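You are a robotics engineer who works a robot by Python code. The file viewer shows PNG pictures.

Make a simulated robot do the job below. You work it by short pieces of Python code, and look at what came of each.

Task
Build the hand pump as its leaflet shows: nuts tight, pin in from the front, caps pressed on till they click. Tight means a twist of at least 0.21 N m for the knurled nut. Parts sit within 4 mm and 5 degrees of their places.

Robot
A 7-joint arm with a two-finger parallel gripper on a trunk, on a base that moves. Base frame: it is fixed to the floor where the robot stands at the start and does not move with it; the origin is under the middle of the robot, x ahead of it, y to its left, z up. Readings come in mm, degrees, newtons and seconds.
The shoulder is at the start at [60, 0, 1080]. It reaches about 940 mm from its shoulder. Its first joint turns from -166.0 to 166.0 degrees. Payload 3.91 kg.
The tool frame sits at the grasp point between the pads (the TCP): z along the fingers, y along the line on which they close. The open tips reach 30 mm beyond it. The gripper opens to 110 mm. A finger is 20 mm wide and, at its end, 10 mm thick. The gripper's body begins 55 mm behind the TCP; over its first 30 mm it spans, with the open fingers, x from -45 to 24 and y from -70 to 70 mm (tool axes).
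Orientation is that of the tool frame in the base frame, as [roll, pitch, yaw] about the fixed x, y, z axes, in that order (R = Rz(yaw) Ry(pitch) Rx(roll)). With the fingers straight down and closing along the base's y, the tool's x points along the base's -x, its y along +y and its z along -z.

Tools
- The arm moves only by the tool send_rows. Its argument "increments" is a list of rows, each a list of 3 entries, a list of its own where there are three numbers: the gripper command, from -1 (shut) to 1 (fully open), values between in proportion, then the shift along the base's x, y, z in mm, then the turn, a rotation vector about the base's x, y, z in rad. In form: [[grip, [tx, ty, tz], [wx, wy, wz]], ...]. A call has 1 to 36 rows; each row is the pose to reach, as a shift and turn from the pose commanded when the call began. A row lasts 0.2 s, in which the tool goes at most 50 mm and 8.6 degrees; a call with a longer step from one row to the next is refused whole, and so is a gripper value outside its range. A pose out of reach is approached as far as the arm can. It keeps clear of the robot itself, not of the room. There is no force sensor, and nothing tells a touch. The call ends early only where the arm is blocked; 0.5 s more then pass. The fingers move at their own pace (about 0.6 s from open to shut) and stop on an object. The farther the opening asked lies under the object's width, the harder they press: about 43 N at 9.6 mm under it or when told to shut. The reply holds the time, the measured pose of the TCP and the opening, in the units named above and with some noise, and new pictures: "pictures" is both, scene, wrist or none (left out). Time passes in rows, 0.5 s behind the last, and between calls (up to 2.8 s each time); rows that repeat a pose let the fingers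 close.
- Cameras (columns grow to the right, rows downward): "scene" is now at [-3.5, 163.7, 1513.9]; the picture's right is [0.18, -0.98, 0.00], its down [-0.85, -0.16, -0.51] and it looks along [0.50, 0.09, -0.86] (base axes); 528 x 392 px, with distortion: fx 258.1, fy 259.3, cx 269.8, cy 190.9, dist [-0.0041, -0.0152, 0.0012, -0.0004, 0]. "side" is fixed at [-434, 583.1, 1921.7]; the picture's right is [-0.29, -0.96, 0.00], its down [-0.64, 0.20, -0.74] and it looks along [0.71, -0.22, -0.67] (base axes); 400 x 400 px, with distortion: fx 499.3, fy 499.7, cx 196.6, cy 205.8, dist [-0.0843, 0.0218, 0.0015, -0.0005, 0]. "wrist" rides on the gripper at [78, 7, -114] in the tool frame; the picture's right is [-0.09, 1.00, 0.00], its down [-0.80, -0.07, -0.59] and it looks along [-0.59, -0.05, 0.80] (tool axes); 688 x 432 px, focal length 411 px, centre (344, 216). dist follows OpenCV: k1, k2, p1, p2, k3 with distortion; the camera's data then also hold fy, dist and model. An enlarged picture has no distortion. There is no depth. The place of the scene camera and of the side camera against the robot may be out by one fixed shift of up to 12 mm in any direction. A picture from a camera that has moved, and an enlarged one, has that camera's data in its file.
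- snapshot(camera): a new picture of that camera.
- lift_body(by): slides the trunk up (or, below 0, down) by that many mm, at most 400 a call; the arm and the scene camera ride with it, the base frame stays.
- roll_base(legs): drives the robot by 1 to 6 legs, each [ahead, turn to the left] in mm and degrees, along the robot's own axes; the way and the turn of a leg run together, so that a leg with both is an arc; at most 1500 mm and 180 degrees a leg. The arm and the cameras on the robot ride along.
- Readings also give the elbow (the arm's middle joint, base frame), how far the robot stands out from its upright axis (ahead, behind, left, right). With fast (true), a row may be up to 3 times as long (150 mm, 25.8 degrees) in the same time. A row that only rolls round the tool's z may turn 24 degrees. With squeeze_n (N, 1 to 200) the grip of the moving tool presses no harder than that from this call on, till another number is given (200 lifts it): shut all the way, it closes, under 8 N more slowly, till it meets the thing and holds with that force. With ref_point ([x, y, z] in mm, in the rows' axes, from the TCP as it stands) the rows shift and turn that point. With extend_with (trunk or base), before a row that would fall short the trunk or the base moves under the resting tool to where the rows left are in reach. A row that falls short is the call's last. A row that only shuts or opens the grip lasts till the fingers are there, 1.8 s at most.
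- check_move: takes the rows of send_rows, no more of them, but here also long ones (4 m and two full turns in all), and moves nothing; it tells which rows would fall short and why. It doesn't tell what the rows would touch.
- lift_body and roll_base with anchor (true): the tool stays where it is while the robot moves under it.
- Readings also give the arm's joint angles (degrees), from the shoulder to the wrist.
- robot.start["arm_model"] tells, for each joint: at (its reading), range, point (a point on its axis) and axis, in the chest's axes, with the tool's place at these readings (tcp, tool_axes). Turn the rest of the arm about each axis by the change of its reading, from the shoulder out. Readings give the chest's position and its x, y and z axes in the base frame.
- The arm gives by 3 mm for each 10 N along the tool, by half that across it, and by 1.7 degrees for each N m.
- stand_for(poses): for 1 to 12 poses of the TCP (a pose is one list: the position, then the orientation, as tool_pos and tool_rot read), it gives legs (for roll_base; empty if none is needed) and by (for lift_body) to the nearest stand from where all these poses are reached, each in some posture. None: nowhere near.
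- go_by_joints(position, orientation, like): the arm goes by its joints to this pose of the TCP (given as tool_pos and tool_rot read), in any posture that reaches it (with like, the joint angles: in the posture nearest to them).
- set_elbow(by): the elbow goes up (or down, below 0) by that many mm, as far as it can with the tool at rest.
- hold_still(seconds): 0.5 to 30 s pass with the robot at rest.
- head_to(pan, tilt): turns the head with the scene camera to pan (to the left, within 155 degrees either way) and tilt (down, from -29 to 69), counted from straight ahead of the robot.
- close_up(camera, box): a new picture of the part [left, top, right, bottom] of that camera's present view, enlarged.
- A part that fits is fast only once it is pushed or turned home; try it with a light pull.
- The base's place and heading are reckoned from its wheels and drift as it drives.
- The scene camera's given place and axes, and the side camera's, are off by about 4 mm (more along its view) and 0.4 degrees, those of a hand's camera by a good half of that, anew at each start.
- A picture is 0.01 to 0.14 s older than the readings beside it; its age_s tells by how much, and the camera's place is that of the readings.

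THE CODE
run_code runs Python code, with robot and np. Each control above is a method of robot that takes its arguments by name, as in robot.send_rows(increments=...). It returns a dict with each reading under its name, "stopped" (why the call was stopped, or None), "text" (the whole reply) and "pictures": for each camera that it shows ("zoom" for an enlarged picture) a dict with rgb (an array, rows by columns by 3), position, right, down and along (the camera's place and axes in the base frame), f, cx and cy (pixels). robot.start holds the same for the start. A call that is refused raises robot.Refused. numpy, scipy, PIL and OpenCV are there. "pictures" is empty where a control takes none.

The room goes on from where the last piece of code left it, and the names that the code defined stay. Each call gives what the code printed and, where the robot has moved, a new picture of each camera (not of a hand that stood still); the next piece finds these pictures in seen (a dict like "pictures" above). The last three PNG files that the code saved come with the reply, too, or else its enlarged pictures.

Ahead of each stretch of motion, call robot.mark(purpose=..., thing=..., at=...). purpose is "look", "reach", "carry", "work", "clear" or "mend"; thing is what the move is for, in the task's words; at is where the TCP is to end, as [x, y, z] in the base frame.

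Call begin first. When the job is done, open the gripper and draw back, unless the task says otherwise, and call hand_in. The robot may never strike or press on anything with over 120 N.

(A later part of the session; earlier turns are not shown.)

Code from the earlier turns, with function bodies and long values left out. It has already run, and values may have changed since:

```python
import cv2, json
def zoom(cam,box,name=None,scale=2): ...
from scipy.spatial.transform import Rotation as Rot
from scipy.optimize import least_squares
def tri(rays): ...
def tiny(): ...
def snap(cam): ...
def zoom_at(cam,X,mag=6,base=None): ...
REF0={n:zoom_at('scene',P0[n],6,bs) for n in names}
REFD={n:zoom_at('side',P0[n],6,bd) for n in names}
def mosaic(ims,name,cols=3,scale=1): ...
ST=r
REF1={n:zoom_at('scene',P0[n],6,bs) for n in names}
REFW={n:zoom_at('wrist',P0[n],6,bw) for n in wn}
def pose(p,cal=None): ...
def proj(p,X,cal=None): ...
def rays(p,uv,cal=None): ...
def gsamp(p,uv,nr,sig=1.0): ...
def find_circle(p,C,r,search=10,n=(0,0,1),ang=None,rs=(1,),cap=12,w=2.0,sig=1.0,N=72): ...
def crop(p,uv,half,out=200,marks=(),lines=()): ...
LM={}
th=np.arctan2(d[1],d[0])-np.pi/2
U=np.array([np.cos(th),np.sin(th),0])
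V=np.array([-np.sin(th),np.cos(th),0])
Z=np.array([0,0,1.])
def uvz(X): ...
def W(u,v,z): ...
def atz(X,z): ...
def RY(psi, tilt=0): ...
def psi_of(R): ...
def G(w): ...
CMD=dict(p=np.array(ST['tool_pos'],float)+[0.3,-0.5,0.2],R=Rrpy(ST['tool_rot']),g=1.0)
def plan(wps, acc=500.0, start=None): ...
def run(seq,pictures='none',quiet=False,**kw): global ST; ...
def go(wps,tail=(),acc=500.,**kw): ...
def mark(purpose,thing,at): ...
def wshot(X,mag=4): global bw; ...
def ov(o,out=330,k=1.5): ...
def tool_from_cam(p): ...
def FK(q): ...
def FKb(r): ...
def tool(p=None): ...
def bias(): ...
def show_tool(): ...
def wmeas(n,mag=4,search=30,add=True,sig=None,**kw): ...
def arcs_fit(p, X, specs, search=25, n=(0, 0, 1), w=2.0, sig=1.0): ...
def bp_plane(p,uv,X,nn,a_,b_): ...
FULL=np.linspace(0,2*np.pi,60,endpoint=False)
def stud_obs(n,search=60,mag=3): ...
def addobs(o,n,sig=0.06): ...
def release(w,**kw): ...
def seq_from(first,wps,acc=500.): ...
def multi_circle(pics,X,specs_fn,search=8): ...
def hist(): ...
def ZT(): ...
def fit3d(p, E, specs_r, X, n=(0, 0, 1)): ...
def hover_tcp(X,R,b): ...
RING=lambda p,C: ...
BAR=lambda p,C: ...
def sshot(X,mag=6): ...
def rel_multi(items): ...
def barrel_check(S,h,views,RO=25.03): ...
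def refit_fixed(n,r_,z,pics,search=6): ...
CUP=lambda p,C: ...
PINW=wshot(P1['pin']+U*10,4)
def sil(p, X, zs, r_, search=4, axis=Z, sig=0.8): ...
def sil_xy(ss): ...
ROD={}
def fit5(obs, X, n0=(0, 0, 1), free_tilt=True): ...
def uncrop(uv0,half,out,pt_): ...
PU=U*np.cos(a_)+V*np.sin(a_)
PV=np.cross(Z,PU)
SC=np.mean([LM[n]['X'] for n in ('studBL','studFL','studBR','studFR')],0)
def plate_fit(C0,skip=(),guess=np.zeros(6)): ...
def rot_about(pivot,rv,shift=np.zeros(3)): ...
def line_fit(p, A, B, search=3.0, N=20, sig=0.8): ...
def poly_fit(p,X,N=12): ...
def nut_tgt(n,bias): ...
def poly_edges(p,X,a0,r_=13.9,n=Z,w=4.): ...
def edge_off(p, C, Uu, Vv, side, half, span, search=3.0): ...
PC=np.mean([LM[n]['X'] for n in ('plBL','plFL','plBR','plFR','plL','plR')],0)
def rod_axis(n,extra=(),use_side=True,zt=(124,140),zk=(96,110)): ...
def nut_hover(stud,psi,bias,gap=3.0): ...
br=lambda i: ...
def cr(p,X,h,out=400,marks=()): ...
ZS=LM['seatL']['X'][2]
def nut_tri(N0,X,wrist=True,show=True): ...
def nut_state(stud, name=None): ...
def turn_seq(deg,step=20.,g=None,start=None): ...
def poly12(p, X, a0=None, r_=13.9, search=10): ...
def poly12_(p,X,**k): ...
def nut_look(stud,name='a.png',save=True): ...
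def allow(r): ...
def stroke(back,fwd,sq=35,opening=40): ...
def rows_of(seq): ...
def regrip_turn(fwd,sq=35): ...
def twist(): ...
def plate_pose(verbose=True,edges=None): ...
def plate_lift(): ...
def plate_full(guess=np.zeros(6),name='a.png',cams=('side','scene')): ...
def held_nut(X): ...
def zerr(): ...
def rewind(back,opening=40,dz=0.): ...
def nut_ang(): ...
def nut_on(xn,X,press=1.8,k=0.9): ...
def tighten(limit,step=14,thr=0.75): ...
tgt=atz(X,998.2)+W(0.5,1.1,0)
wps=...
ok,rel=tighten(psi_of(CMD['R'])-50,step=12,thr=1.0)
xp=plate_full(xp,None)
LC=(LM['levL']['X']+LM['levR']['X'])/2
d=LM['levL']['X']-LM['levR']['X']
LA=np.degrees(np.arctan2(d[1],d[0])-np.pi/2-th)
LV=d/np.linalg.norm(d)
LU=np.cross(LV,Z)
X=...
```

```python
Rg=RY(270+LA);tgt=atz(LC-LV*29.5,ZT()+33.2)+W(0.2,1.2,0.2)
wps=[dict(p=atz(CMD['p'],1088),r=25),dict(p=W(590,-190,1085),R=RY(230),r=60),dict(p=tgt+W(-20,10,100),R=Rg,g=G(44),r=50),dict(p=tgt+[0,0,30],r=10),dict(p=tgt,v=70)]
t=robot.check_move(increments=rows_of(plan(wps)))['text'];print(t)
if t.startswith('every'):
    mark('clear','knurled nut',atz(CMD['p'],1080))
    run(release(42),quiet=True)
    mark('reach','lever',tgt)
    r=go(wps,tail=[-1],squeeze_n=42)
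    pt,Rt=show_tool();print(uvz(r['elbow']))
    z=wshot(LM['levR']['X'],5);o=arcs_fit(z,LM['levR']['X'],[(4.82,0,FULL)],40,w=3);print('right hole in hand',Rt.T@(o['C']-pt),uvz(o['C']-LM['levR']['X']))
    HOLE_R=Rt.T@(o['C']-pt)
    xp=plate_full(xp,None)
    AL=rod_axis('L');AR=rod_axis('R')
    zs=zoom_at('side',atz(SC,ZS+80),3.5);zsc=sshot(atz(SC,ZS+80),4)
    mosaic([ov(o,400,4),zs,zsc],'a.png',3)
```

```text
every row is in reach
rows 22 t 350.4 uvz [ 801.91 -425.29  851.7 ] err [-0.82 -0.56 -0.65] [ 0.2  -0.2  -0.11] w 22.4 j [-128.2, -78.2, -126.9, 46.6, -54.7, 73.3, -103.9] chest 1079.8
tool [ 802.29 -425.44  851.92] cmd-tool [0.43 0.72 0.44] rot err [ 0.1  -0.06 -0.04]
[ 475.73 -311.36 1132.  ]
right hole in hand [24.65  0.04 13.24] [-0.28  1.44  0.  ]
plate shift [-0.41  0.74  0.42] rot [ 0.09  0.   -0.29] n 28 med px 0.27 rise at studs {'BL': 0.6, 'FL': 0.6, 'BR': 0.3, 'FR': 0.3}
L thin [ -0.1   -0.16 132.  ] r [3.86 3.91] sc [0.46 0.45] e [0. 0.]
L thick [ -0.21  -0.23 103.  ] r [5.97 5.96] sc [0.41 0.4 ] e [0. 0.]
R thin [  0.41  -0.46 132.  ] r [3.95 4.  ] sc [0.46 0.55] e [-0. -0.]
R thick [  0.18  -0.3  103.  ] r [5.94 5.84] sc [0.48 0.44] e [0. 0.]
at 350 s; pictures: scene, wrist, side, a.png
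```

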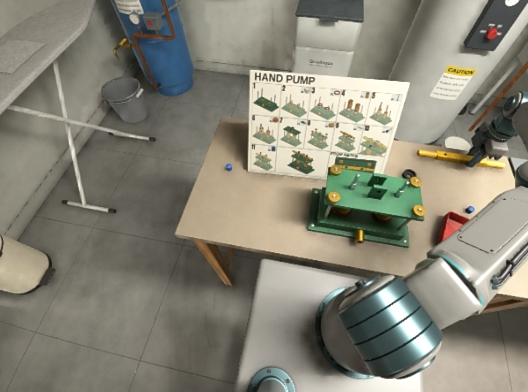

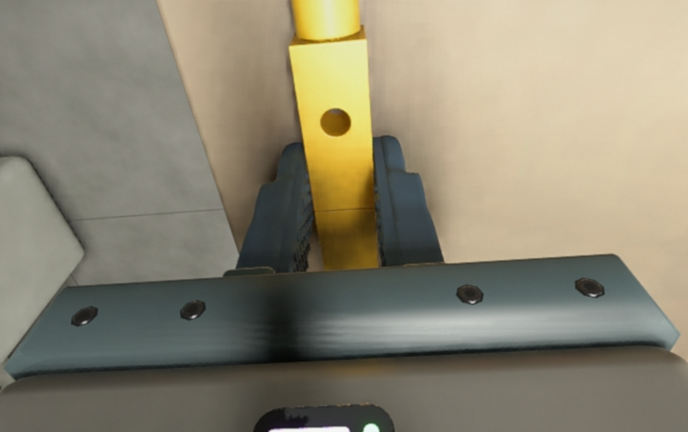

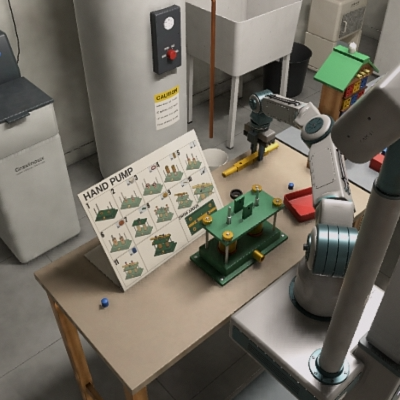

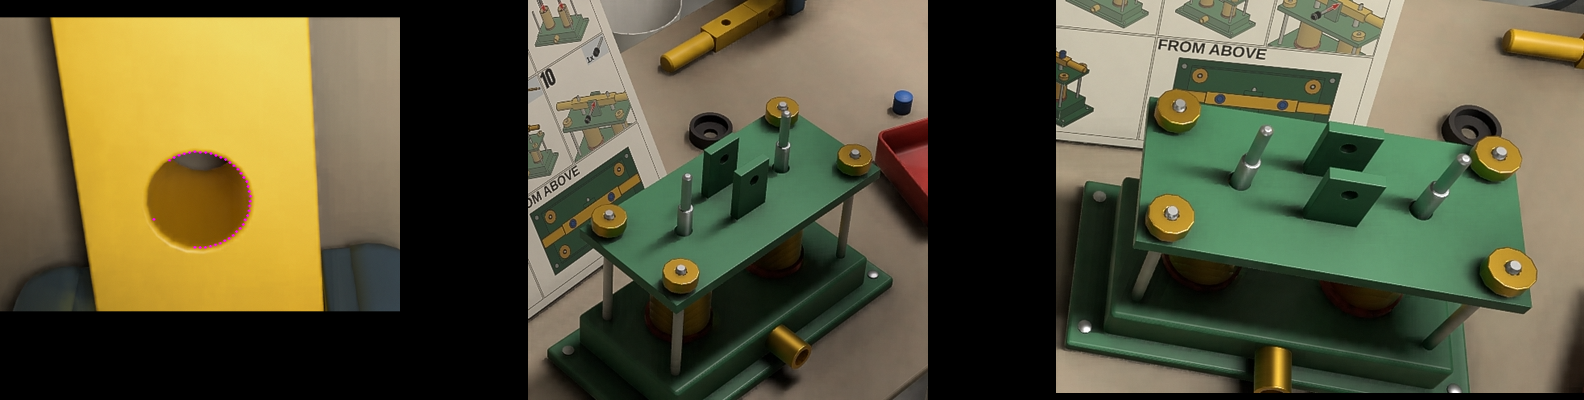

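```python
HELD=HOLE_R+[-55.05,0,0];HELD[1]=-0.05
RC=(AL+AR)/2;d=AL-AR;RA=np.degrees(np.arctan2(d[1],d[0])-np.pi/2-th);print(uvz(RC-atz(SC,ZS)),RA,np.linalg.norm(d))
Rp=RY(270+RA);tgt=hover_tcp(atz(RC,ZS+149+19.5),Rp,W(0.5,1.2,0.2))
p0=CMD['p'].copy()
wps=[dict(p=p0+W(-5,0,50),v=120,r=25),dict(p=W(590,-330,1090),r=80),dict(p=atz(tgt,1092),R=Rp,r=22),dict(p=tgt+[0,0,10],r=3),dict(p=tgt,v=25)]
t=robot.check_move(increments=rows_of(plan(wps,400)))['text'];print(t)
mark('carry','lever',tgt-[0,0,35])
r=go(wps,acc=400)
pt,Rt=show_tool();print(uvz(r['elbow']))
zs=zoom_at('side',atz(SC,ZS+140),4);zsc=sshot(atz(SC,ZS+140),4)
mosaic([zs,zsc],'a.png',2,1.5)
```

```text
[  0.06  -0.27 117.5 ] 0.17229583909455237 110.31955002362578
every row is in reach
rows 19 t 354.5 uvz [ 527.84  -89.44 1056.9 ] err [-0.21 -0.52 -0.86] [-0.2  -0.   -0.21] w 22.5 j [-75.1, -16.2, -76.4, 133.1, -20.1, 52.6, -78.1] chest 1078.2
tool [ 527.48  -89.84 1054.96] cmd-tool [0.57 0.93 2.81] rot err [-0.09 -0.05 -0.25]
[ 233.24 -139.16 1449.9 ]
at 355 s; pictures: scene, wrist, side, a.png
```

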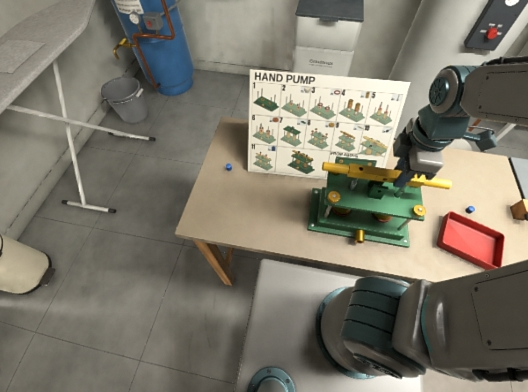

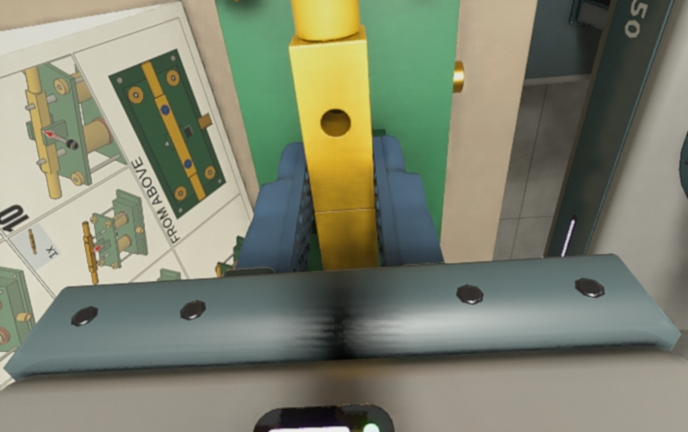

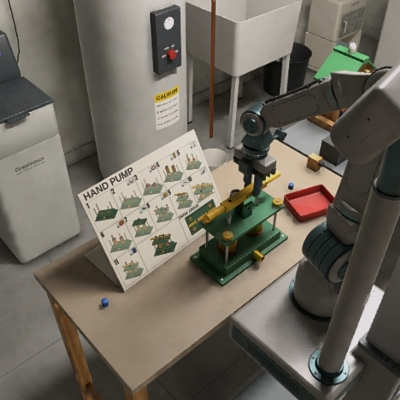

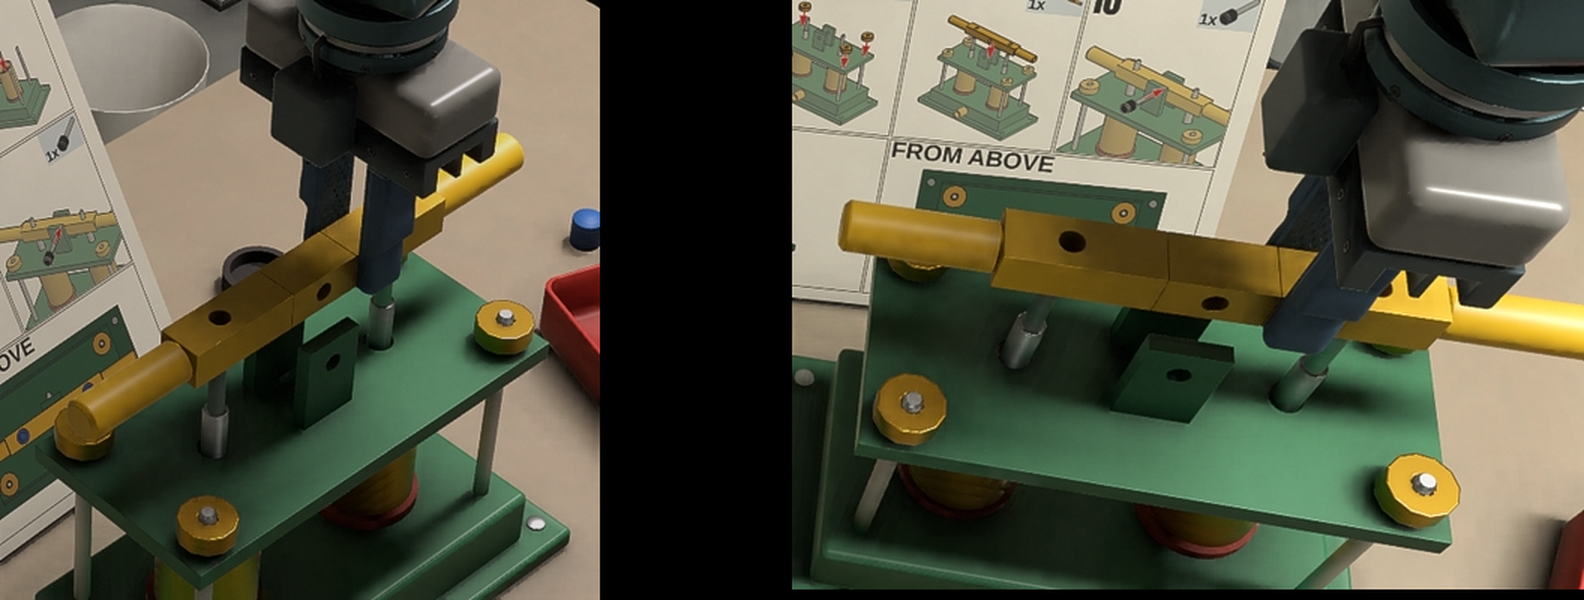

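```python
def lever_fit(C,guess=np.zeros(6),holes=('L','P'),name='a.png',segs=None):
    # C: nominal centre of the lever's top face
    M=np.c_[U,V,Z];x=np.array(guess,float)
    def T(x,q): return C+(x[:3]+Rot.from_rotvec(np.radians(x[3:])).apply(q))@M.T
    tiles={c:[(zoom_at('side',C+V*v-Z*10,6) if c=='side' else sshot(C+V*v-Z*10)) for v in (35,-55)] for c in ('side','scene')}
    segs=segs or [((a,v0,z),(a,v1,z)) for a,z in ((-11.5,0),(11.5,0),(-11.5,-19.5)) for v0,v1 in ((72,45),(40,22),(-55,-72))]
    H={'L':((0,55.05,0),4.8,(0,0,1)),'R':((0,-55.05,0),4.8,(0,0,1)),'P':((-11.5,0,-9.75),4.55,(-1,0,0))}
    for se in (4.,2.,1.5):
        ob=[];oh=[]
        for c in tiles:
            for h in holes:
                q,r_,n=H[h];p=tiles[c][0 if q[1]>-10 else 1];o=arcs_fit(p,T(x,np.array([q],float))[0],[(r_,0,FULL)],se+2,n=M@n,w=1.5,sig=0.8)
                if o['frac']>0.6: oh.append((p,o['uv'],np.array([q],float),o['E']))
            for a,b_ in segs:
                p=tiles[c][0 if a[1]>-10 else 1];A,B=T(x,np.array([a,b_],float))
                E=line_fit(p,A,B,se,10);uv=proj(p,np.array([A,B]));t=uv[1]-uv[0];nr=np.array([t[1],-t[0]])/np.linalg.norm(t);d=(E-uv[0])@nr
                if np.median(gsamp(p,E,nr,0.8))>6 and np.std(d-np.linspace(d[0],d[-1],10))<0.35: ob.append((p,E,np.array([a,b_],float)))
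        def f(x):
            out=[2*(proj(p,T(x,q))[0]-uv) for p,uv,q,_ in oh]
            for p,E,q in ob:
                uv=proj(p,T(x,q));t=uv[1]-uv[0];out.append(((E-uv[0])@np.array([t[1],-t[0]])/np.linalg.norm(t))[::4])
            return np.concatenate(out+[x[3:]*[0.5,1.5,0.5]])
        s=least_squares(f,x,loss='cauchy',f_scale=0.4);x=s.x
    print('lever shift',x[:3],'rot',x[3:],'n',len(oh),len(ob),'med px %.2f'%np.median(np.abs(s.fun)))
    if name:
        ims=[]
        for c in tiles:
            for p in tiles[c]:
                im=p['rgb'].copy()
                for E in [e[1] for e in ob if e[0] is p]+[e[3] for e in oh if e[0] is p]:
                    for e in E: cv2.circle(im,(int(round(e[0])),int(round(e[1]))),1,(255,0,255),-1)
                ims.append(im)
        mosaic(ims,name,2)
    return x,T(x,np.array([[0,55.05,-19.5],[0,-55.05,-19.5]]))
xl,hb=lever_fit(atz(RC,ZS+168.5))
print('hole bottoms - rods',uvz(hb[0]-atz(ROD['Lthin'],ZS+145.3)),uvz(hb[1]-atz(ROD['Rthin'],ZS+145.3)))
z=wshot(pt+Rt@HOLE_R,5);o=arcs_fit(z,pt+Rt@HOLE_R,[(4.82,0,FULL)],20,w=3);print('right hole in hand',Rt.T@(o['C']-pt),uvz(o['C']-ROD['Rthin']))
zw=wshot(pt,1);Cp=atz(SC,ZS+88.9)
for sd in 'FB':
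    q=wshot(Cp+U*(55 if sd=='B' else -55)-V*75,3);print(sd,edge_off(q,Cp,U,V,sd,55,(-85,-65),12))
```

```text
lever shift [0.2  0.59 0.44] rot [0.02 0.62 0.29] n 4 10 med px 0.18
hole bottoms - rods [-0.19  0.45  4.16] [-0.01  0.78  4.13]
right hole in hand [24.54 -0.04 13.24] [-0.29  0.55 33.93]
F 55.31412491216629
B 53.193889465920705
at 355 s; pictures: a.png
```

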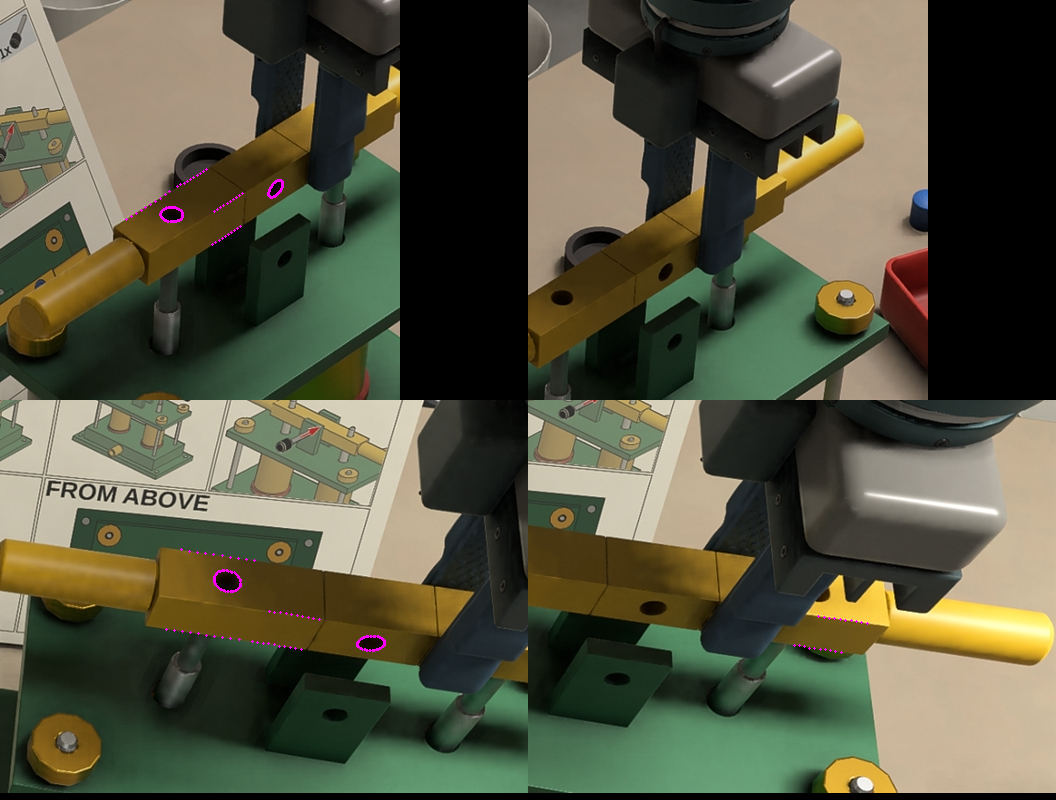

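```python
p0=CMD['p'].copy();t1=p0+W(0.05,-0.3,-18);tgt=p0+W(0.0,-0.25,-35.0)
mark('carry','lever',tgt)
r=go([dict(p=t1,v=14)])
SEG2=[((a,v0,z),(a,v1,z)) for a,z in ((-11.5,0),(11.5,0),(-11.5,-19.5)) for v0,v1 in ((72,45),(40,24),(-58,-72))]
xl,hb=lever_fit(atz(RC,ZS+150.5),holes=('L',),segs=SEG2);print('z lag %.2f'%zerr())
if abs(xl[2])<2 and abs(xl[3])<0.9:
    r=go([dict(p=tgt,v=20)]);print('z lag %.2f'%zerr())
    xl,hb=lever_fit(atz(RC,ZS+134),holes=(),segs=SEG2+[((-10,75,0),(10,75,0))][:0])
zs=zoom_at('side',atz(SC,ZS+115),4);zsc=sshot(atz(SC,ZS+115),4)
mosaic([zs,zsc],'b.png',2,1.5)
```

```text
rows 7 t 356.3 uvz [ 527.93  -91.45 1038.8 ] err [-0.18 -2.23 -0.96] [-0.1  -0.   -0.21] w 22.5 j [-80.1, -14.8, -82.8, 134.6, -19.7, 49.0, -79.2] chest 1078.2
lever shift [-0.04 -1.02  1.14] rot [-0.36  0.32  0.06] n 2 15 med px 0.20
z lag -0.66
rows 5 t 357.6 uvz [ 527.57  -89.54 1022.1 ] err [-0.48 -0.38 -0.66] [-0.1  -0.   -0.21] w 22.5 j [-87.4, -14.5, -90.6, 136.1, -20.5, 45.6, -78.5] chest 1078.3
z lag -0.31
lever shift [  0.71 -34.11  -1.58] rot [-0.01  0.34  0.15] n 0 12 med px 0.19
at 358 s; pictures: scene, wrist, side, a.png, b.png
```

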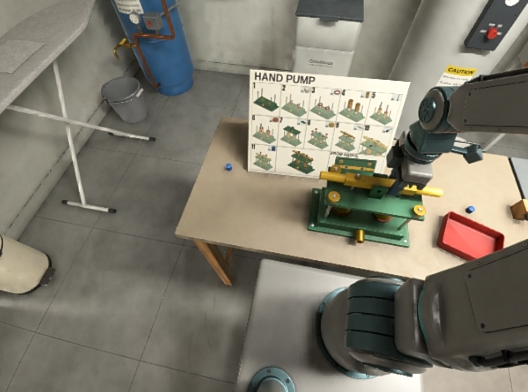

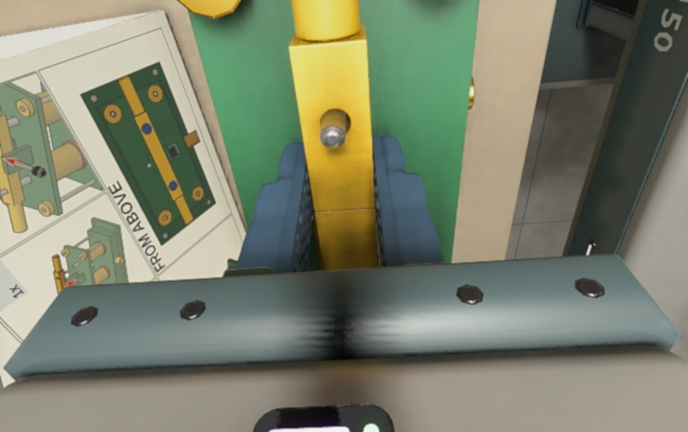

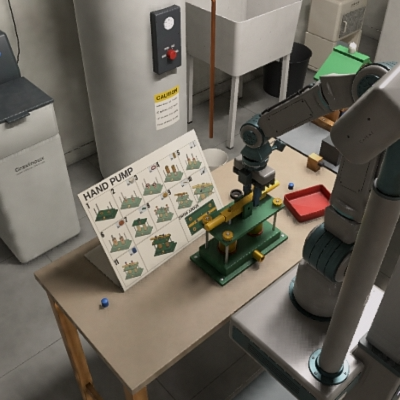

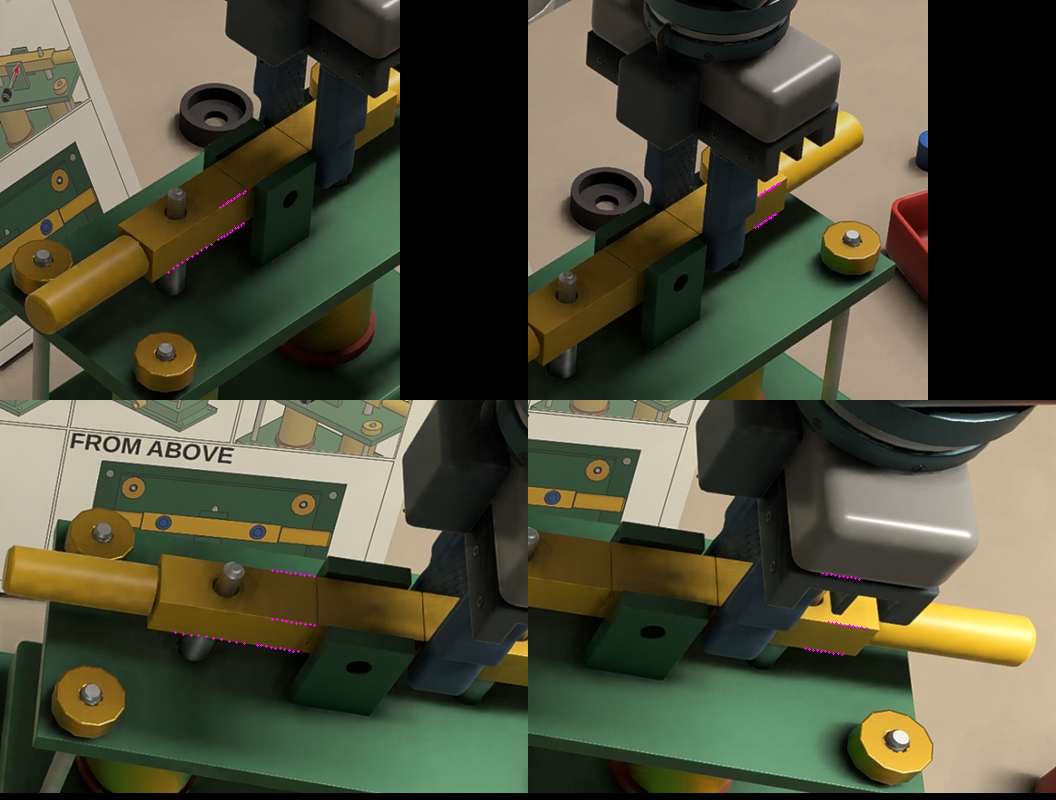

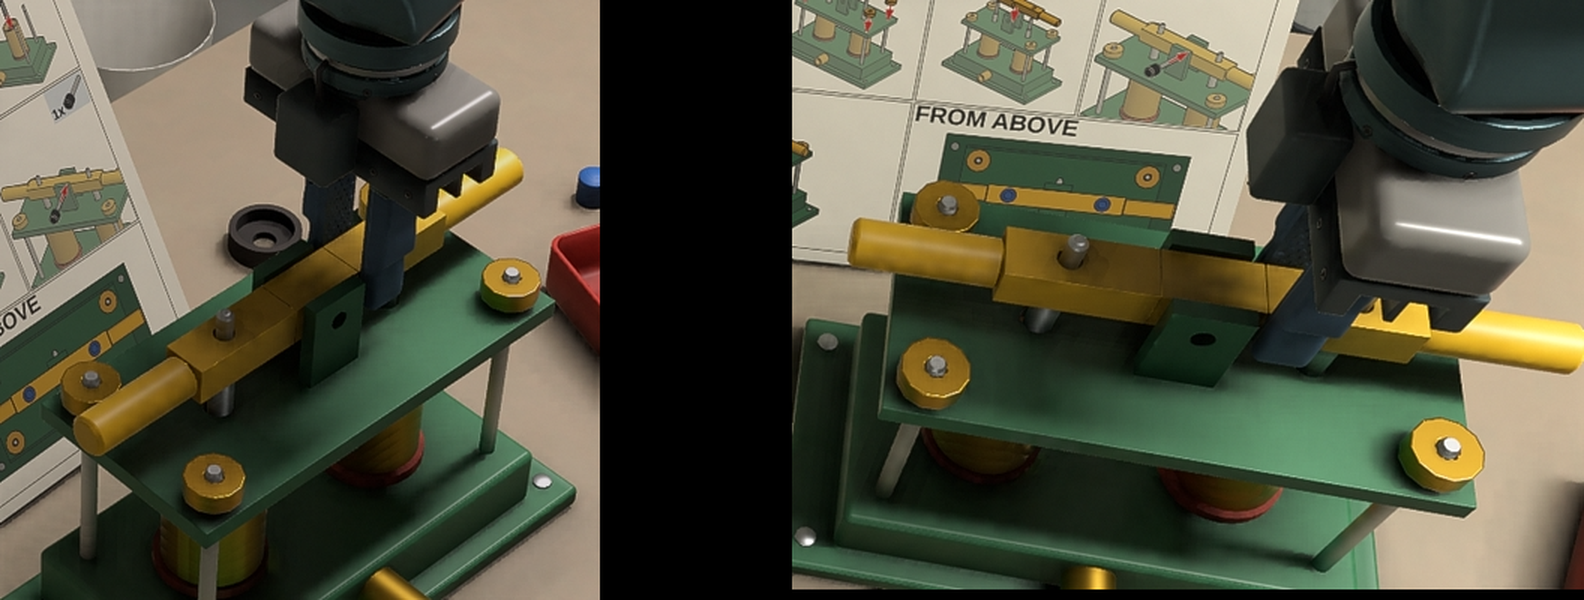

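```python
import inspect
print(CMD['p'], uvz(CMD['p']), CMD['g'])
```

```text
[ 518.58  133.64 1022.76] [ 528.05  -89.16 1022.76] -1.0
at 358 s; pictures: none, as the robot has not moved
```

```python
X=W(527.45,-59.44,ZS+123)
a=zoom_at('side',X,6);b=sshot(X,3.5);c=wshot(X,1)
mosaic([a,b,c],'a.png',cols=3,scale=1)
s=snap('scene')[0];d=snap('side')[0]
mosaic([s,d],'b.png',cols=2,scale=1.8)
Xp=W(600,-536,855)
mosaic([zoom_at('side',Xp,6),sshot(Xp,6)],'c.png',cols=2,scale=1.8)
print(ST['joint angles'],ST['chest position'])
```

```text
[-87.4, -14.5, -90.6, 136.1, -20.5, 45.6, -78.5] [160.7, 35.6, 1078.3]
at 358 s; pictures: b.png, c.png
```

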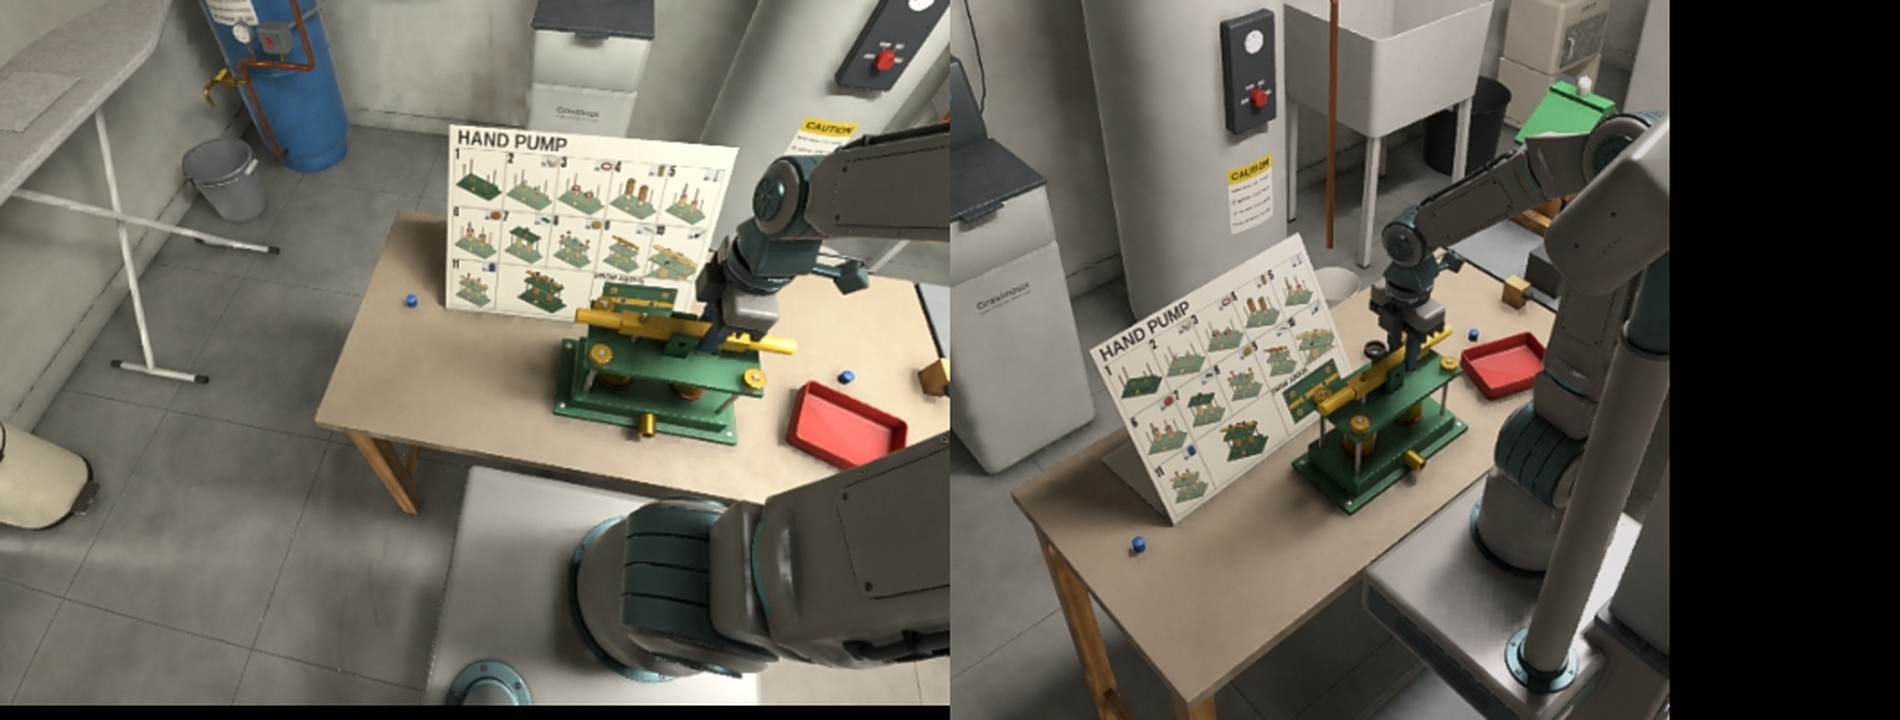

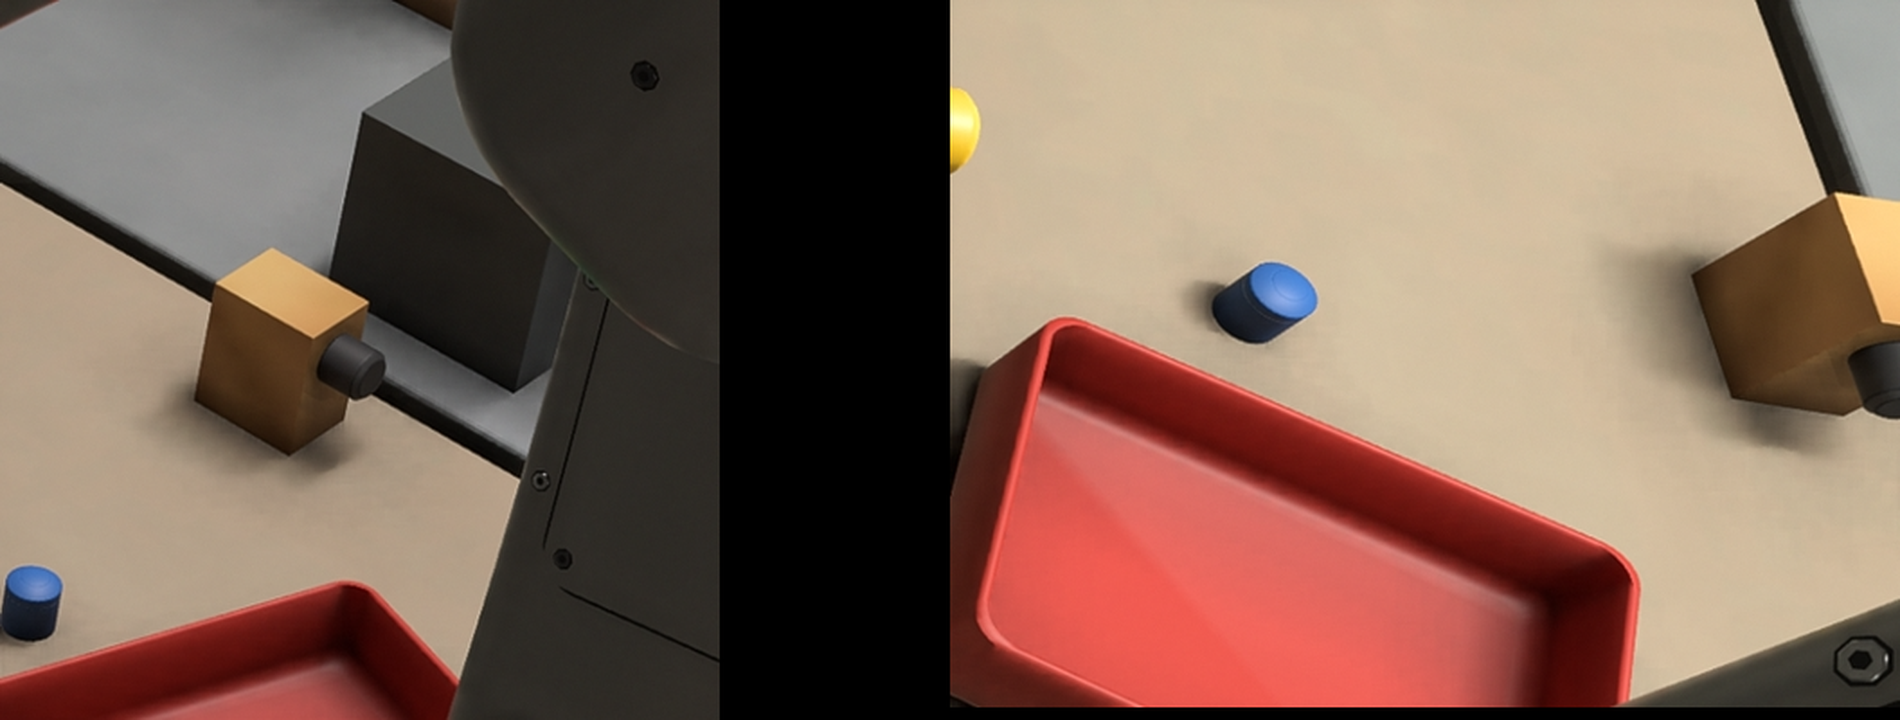

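View a.png

```text
The path a.png is not an absolute path, it should start with `/`. Maybe you meant /a.png?
```

```python
import os;print(os.getcwd())
mosaic([a,b,c],'a.png',cols=3,scale=1.1)
z1=zoom('scene',[325,105,413,170]);z2=zoom('scene',[245,135,333,200])
mosaic([z1,z2],'b.png',cols=2,scale=1.8)
```

```text
/workdir/runs/start0
at 358 s; pictures: b.png
```

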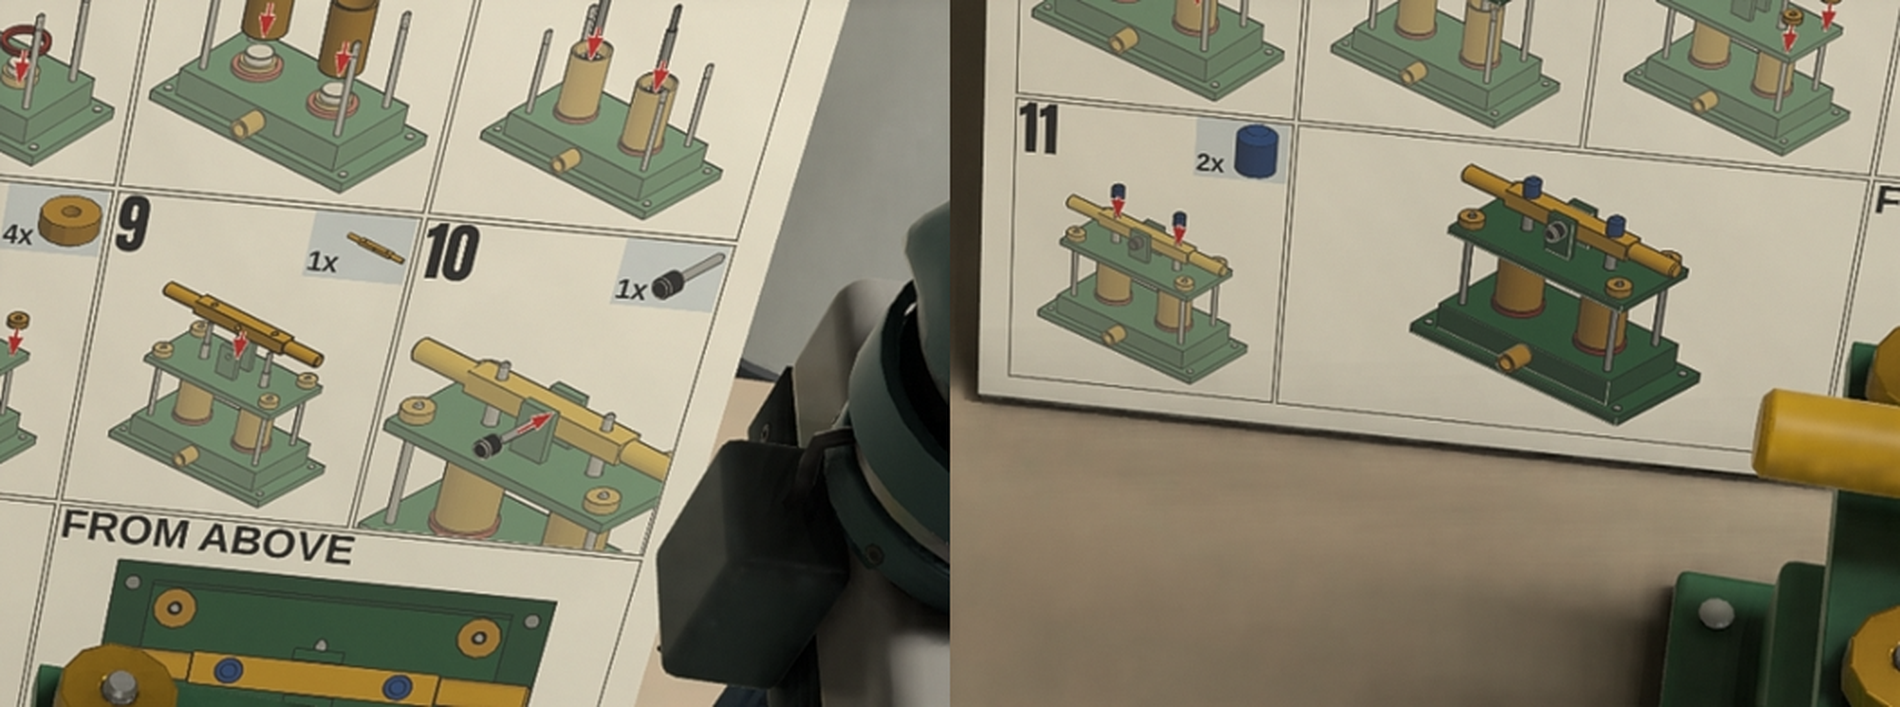

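```python
X=W(527.45,-59.44,ZS+123)
a=zoom_at('side',X,6);b=sshot(X,6);c=wshot(X,1)
mosaic([a,b],'a.png',cols=2,scale=1.8)
mosaic([c],'b.png',cols=1,scale=2)
```

```text
at 358 s; pictures: a.png, b.png
```

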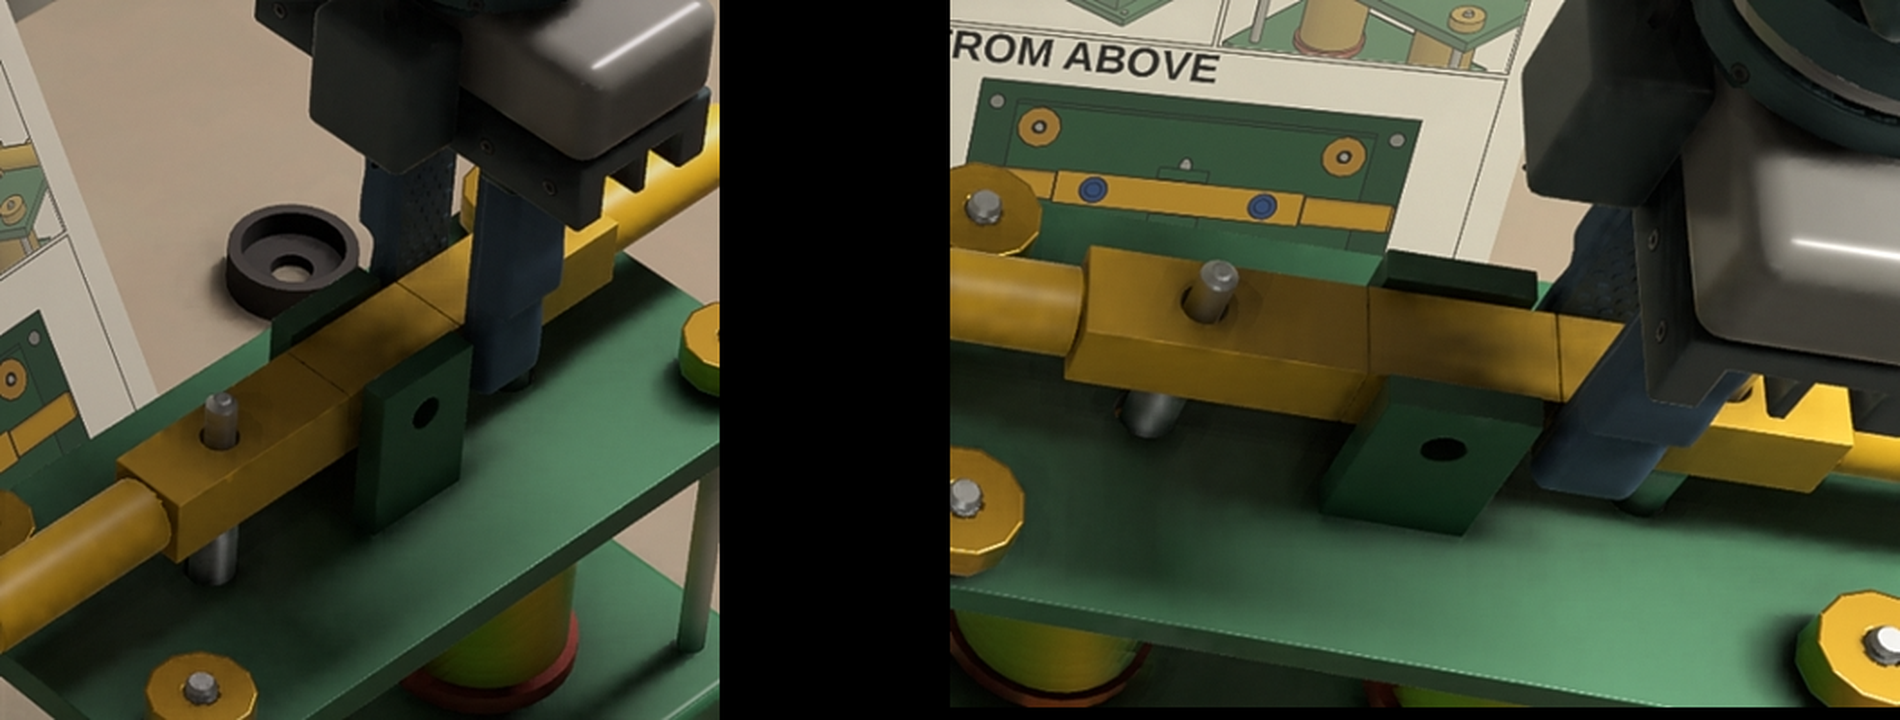

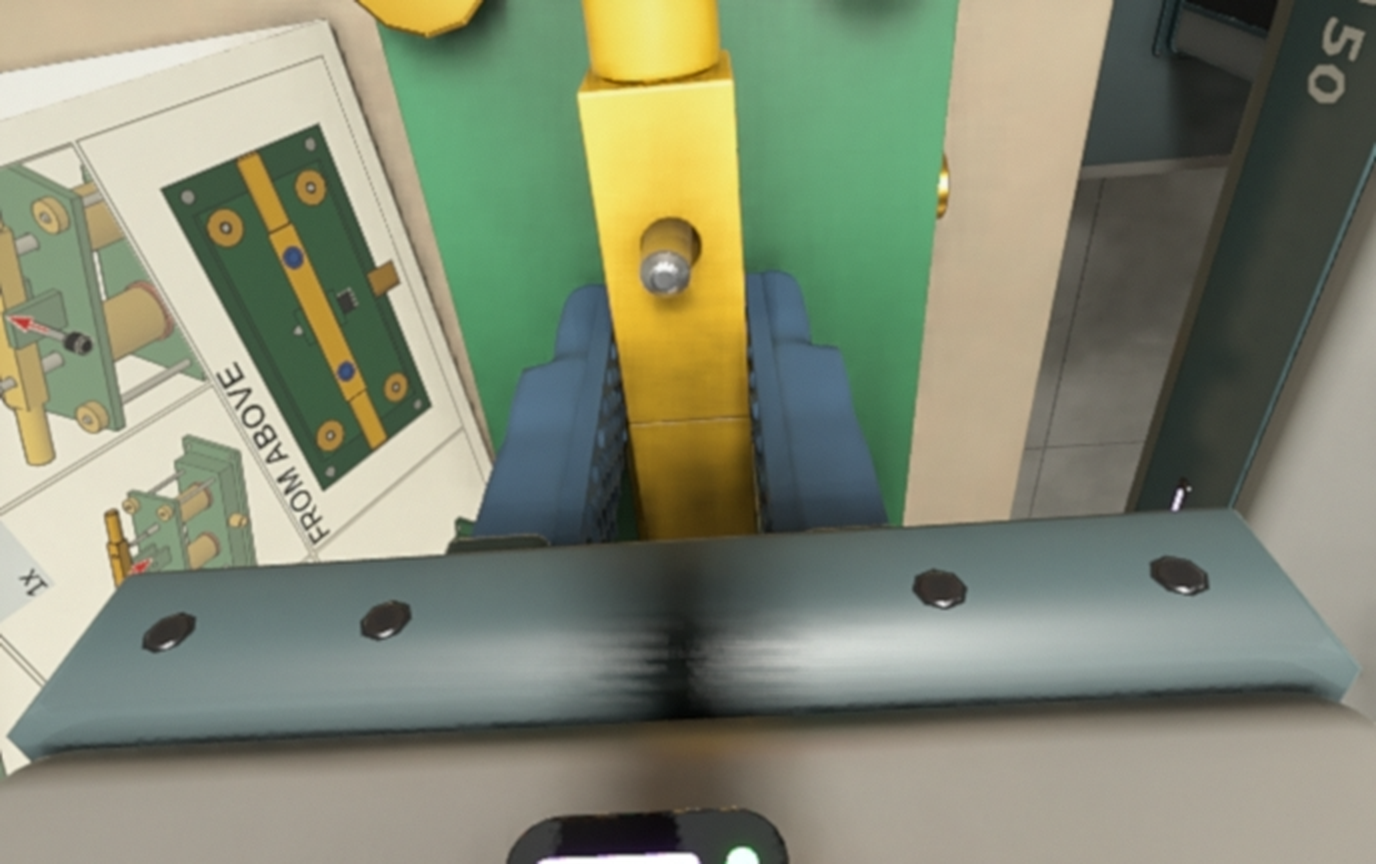

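```python
Xp=W(610,-533,850)
PS=zoom_at('side',Xp,6);PC=sshot(Xp,6)
views=[PS,PC,PINW,REFW['pin']]
for p in views: print(type(p), p.get('grp'), p.get('cam'), p['rgb'].shape, uvz(pose(p)[0]), proj(p,Xp))
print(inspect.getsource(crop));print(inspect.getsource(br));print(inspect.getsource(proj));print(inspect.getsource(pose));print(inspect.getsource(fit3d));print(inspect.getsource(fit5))
mosaic([cr(p,Xp,55,600) for p in views],'a.png',cols=2)
```

```text
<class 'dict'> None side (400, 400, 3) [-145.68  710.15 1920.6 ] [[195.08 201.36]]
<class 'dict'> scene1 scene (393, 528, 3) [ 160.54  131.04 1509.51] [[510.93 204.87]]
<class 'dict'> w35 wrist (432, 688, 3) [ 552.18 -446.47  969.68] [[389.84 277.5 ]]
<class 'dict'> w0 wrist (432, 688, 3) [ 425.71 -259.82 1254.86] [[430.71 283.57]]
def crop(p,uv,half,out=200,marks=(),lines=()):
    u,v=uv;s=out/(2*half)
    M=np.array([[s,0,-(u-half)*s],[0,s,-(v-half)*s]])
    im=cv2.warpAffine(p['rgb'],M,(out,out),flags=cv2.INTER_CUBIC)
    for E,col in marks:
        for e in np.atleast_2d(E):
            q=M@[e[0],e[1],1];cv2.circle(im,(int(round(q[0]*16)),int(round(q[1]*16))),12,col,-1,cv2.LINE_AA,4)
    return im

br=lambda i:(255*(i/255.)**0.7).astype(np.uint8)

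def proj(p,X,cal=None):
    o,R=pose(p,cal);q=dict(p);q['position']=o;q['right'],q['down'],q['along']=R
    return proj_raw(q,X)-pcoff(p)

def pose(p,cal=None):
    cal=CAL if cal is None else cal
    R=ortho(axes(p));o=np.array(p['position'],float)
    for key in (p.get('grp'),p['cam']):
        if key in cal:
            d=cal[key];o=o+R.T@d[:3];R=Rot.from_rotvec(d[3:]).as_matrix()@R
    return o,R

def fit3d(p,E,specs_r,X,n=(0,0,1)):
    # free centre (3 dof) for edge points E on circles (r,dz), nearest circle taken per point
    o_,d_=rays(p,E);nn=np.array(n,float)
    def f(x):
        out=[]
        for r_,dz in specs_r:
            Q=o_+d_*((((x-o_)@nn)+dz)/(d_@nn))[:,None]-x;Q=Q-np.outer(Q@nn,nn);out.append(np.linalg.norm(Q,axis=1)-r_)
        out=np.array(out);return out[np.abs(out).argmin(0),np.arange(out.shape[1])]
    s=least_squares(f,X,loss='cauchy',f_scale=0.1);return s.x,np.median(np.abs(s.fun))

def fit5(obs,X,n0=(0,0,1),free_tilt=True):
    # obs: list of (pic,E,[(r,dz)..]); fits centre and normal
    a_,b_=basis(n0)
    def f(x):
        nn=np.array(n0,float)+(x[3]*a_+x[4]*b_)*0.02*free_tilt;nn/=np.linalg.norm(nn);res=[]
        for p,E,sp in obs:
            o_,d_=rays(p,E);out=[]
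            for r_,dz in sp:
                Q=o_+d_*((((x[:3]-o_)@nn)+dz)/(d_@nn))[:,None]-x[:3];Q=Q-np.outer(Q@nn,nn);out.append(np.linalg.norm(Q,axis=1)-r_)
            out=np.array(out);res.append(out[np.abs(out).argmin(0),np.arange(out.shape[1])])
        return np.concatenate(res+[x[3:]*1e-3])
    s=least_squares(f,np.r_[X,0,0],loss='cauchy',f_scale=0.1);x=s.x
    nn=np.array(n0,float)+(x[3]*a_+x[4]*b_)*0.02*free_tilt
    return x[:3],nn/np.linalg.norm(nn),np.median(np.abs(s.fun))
at 358 s; pictures: a.png
```

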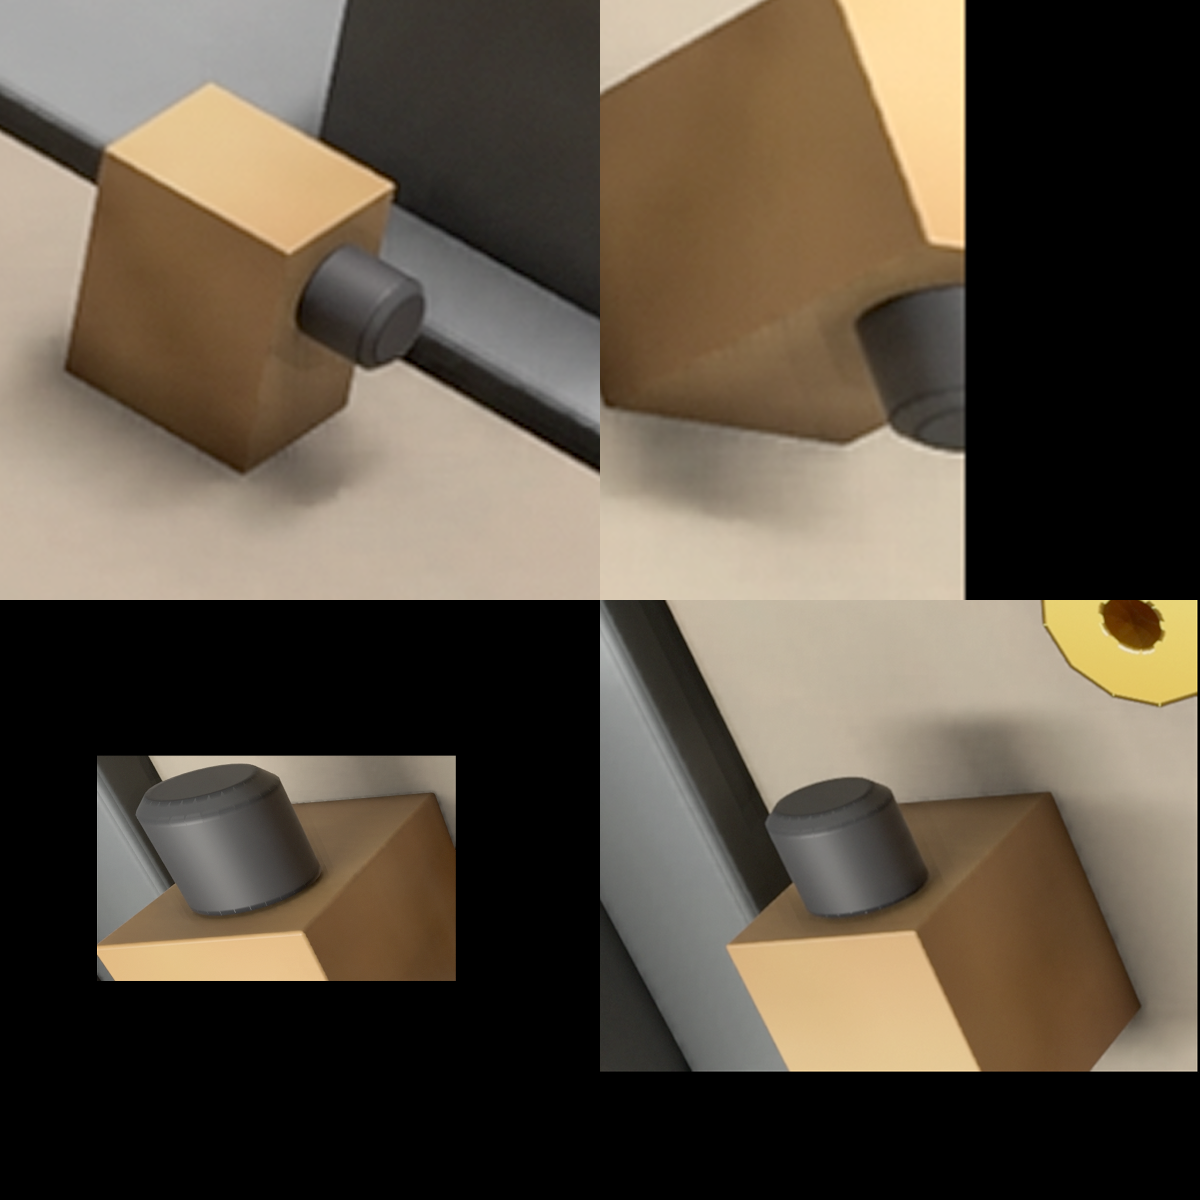

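```python
def uncr(p,X,h,out,q):
    half=h*p['f']/np.linalg.norm(X-p['position']);u,v=proj(p,X)[0];s=out/(2*half)
    return np.array([q[0]/s+u-half,q[1]/s+v-half])
pk={'TFL':{0:(289,254),1:(928-600,242),2:(303,932-600),3:(916-600,931-600)},
    'TFR':{0:(397,186),2:(97,946-600),3:(726-600,946-600)},
    'TBL':{0:(104,148)},
    'TBR':{0:(210,83)},
    'BFL':{0:(244,474),1:(607-600,405),2:(434,793-600),3:(1051-600,792-600)},
    'BBL':{0:(65,369),3:(1142-600,1006-600)},
    'BFR':{0:(348,404),1:(848-600,444)},
    'HF':{0:(398,331),2:(198,783-600),3:(824-600,799-600)}}
for k,d in pk.items():
    R_=[]
    for i,q in d.items():
        o,dd=rays(views[i],uncr(views[i],Xp,55,600,q)[None]);R_.append((o,dd[0]))
    if len(R_)>1:
        x,res=tri(R_);print(k,uvz(x),np.round(res,2))
    else:
        o,dd=R_[0];print(k,[uvz(o+dd*(z-o[2])/dd[2]) for z in (874,876)])
```

```text
TFL [ 606.66 -520.97  868.17] [0.03 0.35 0.91 0.54]
TFR [ 605.85 -549.89  869.16] [0.17 0.62 0.73]
TBL [array([ 643.51, -514.42,  874.  ]), array([ 642.  , -512.08,  876.  ])]
TBR [array([ 643.19, -543.61,  874.  ]), array([ 641.68, -541.21,  876.  ])]
BFL [ 606.29 -520.36  819.75] [0.12 0.48 0.97 0.45]
BBL [ 646.63 -519.72  820.24] [0.12 0.12]
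BFR [ 605.3  -548.01  821.62] [0.09 0.09]
HF [ 589.91 -534.84  854.23] [0.79 1.41 0.74]
at 358 s; pictures: none, as the robot has not moved
```

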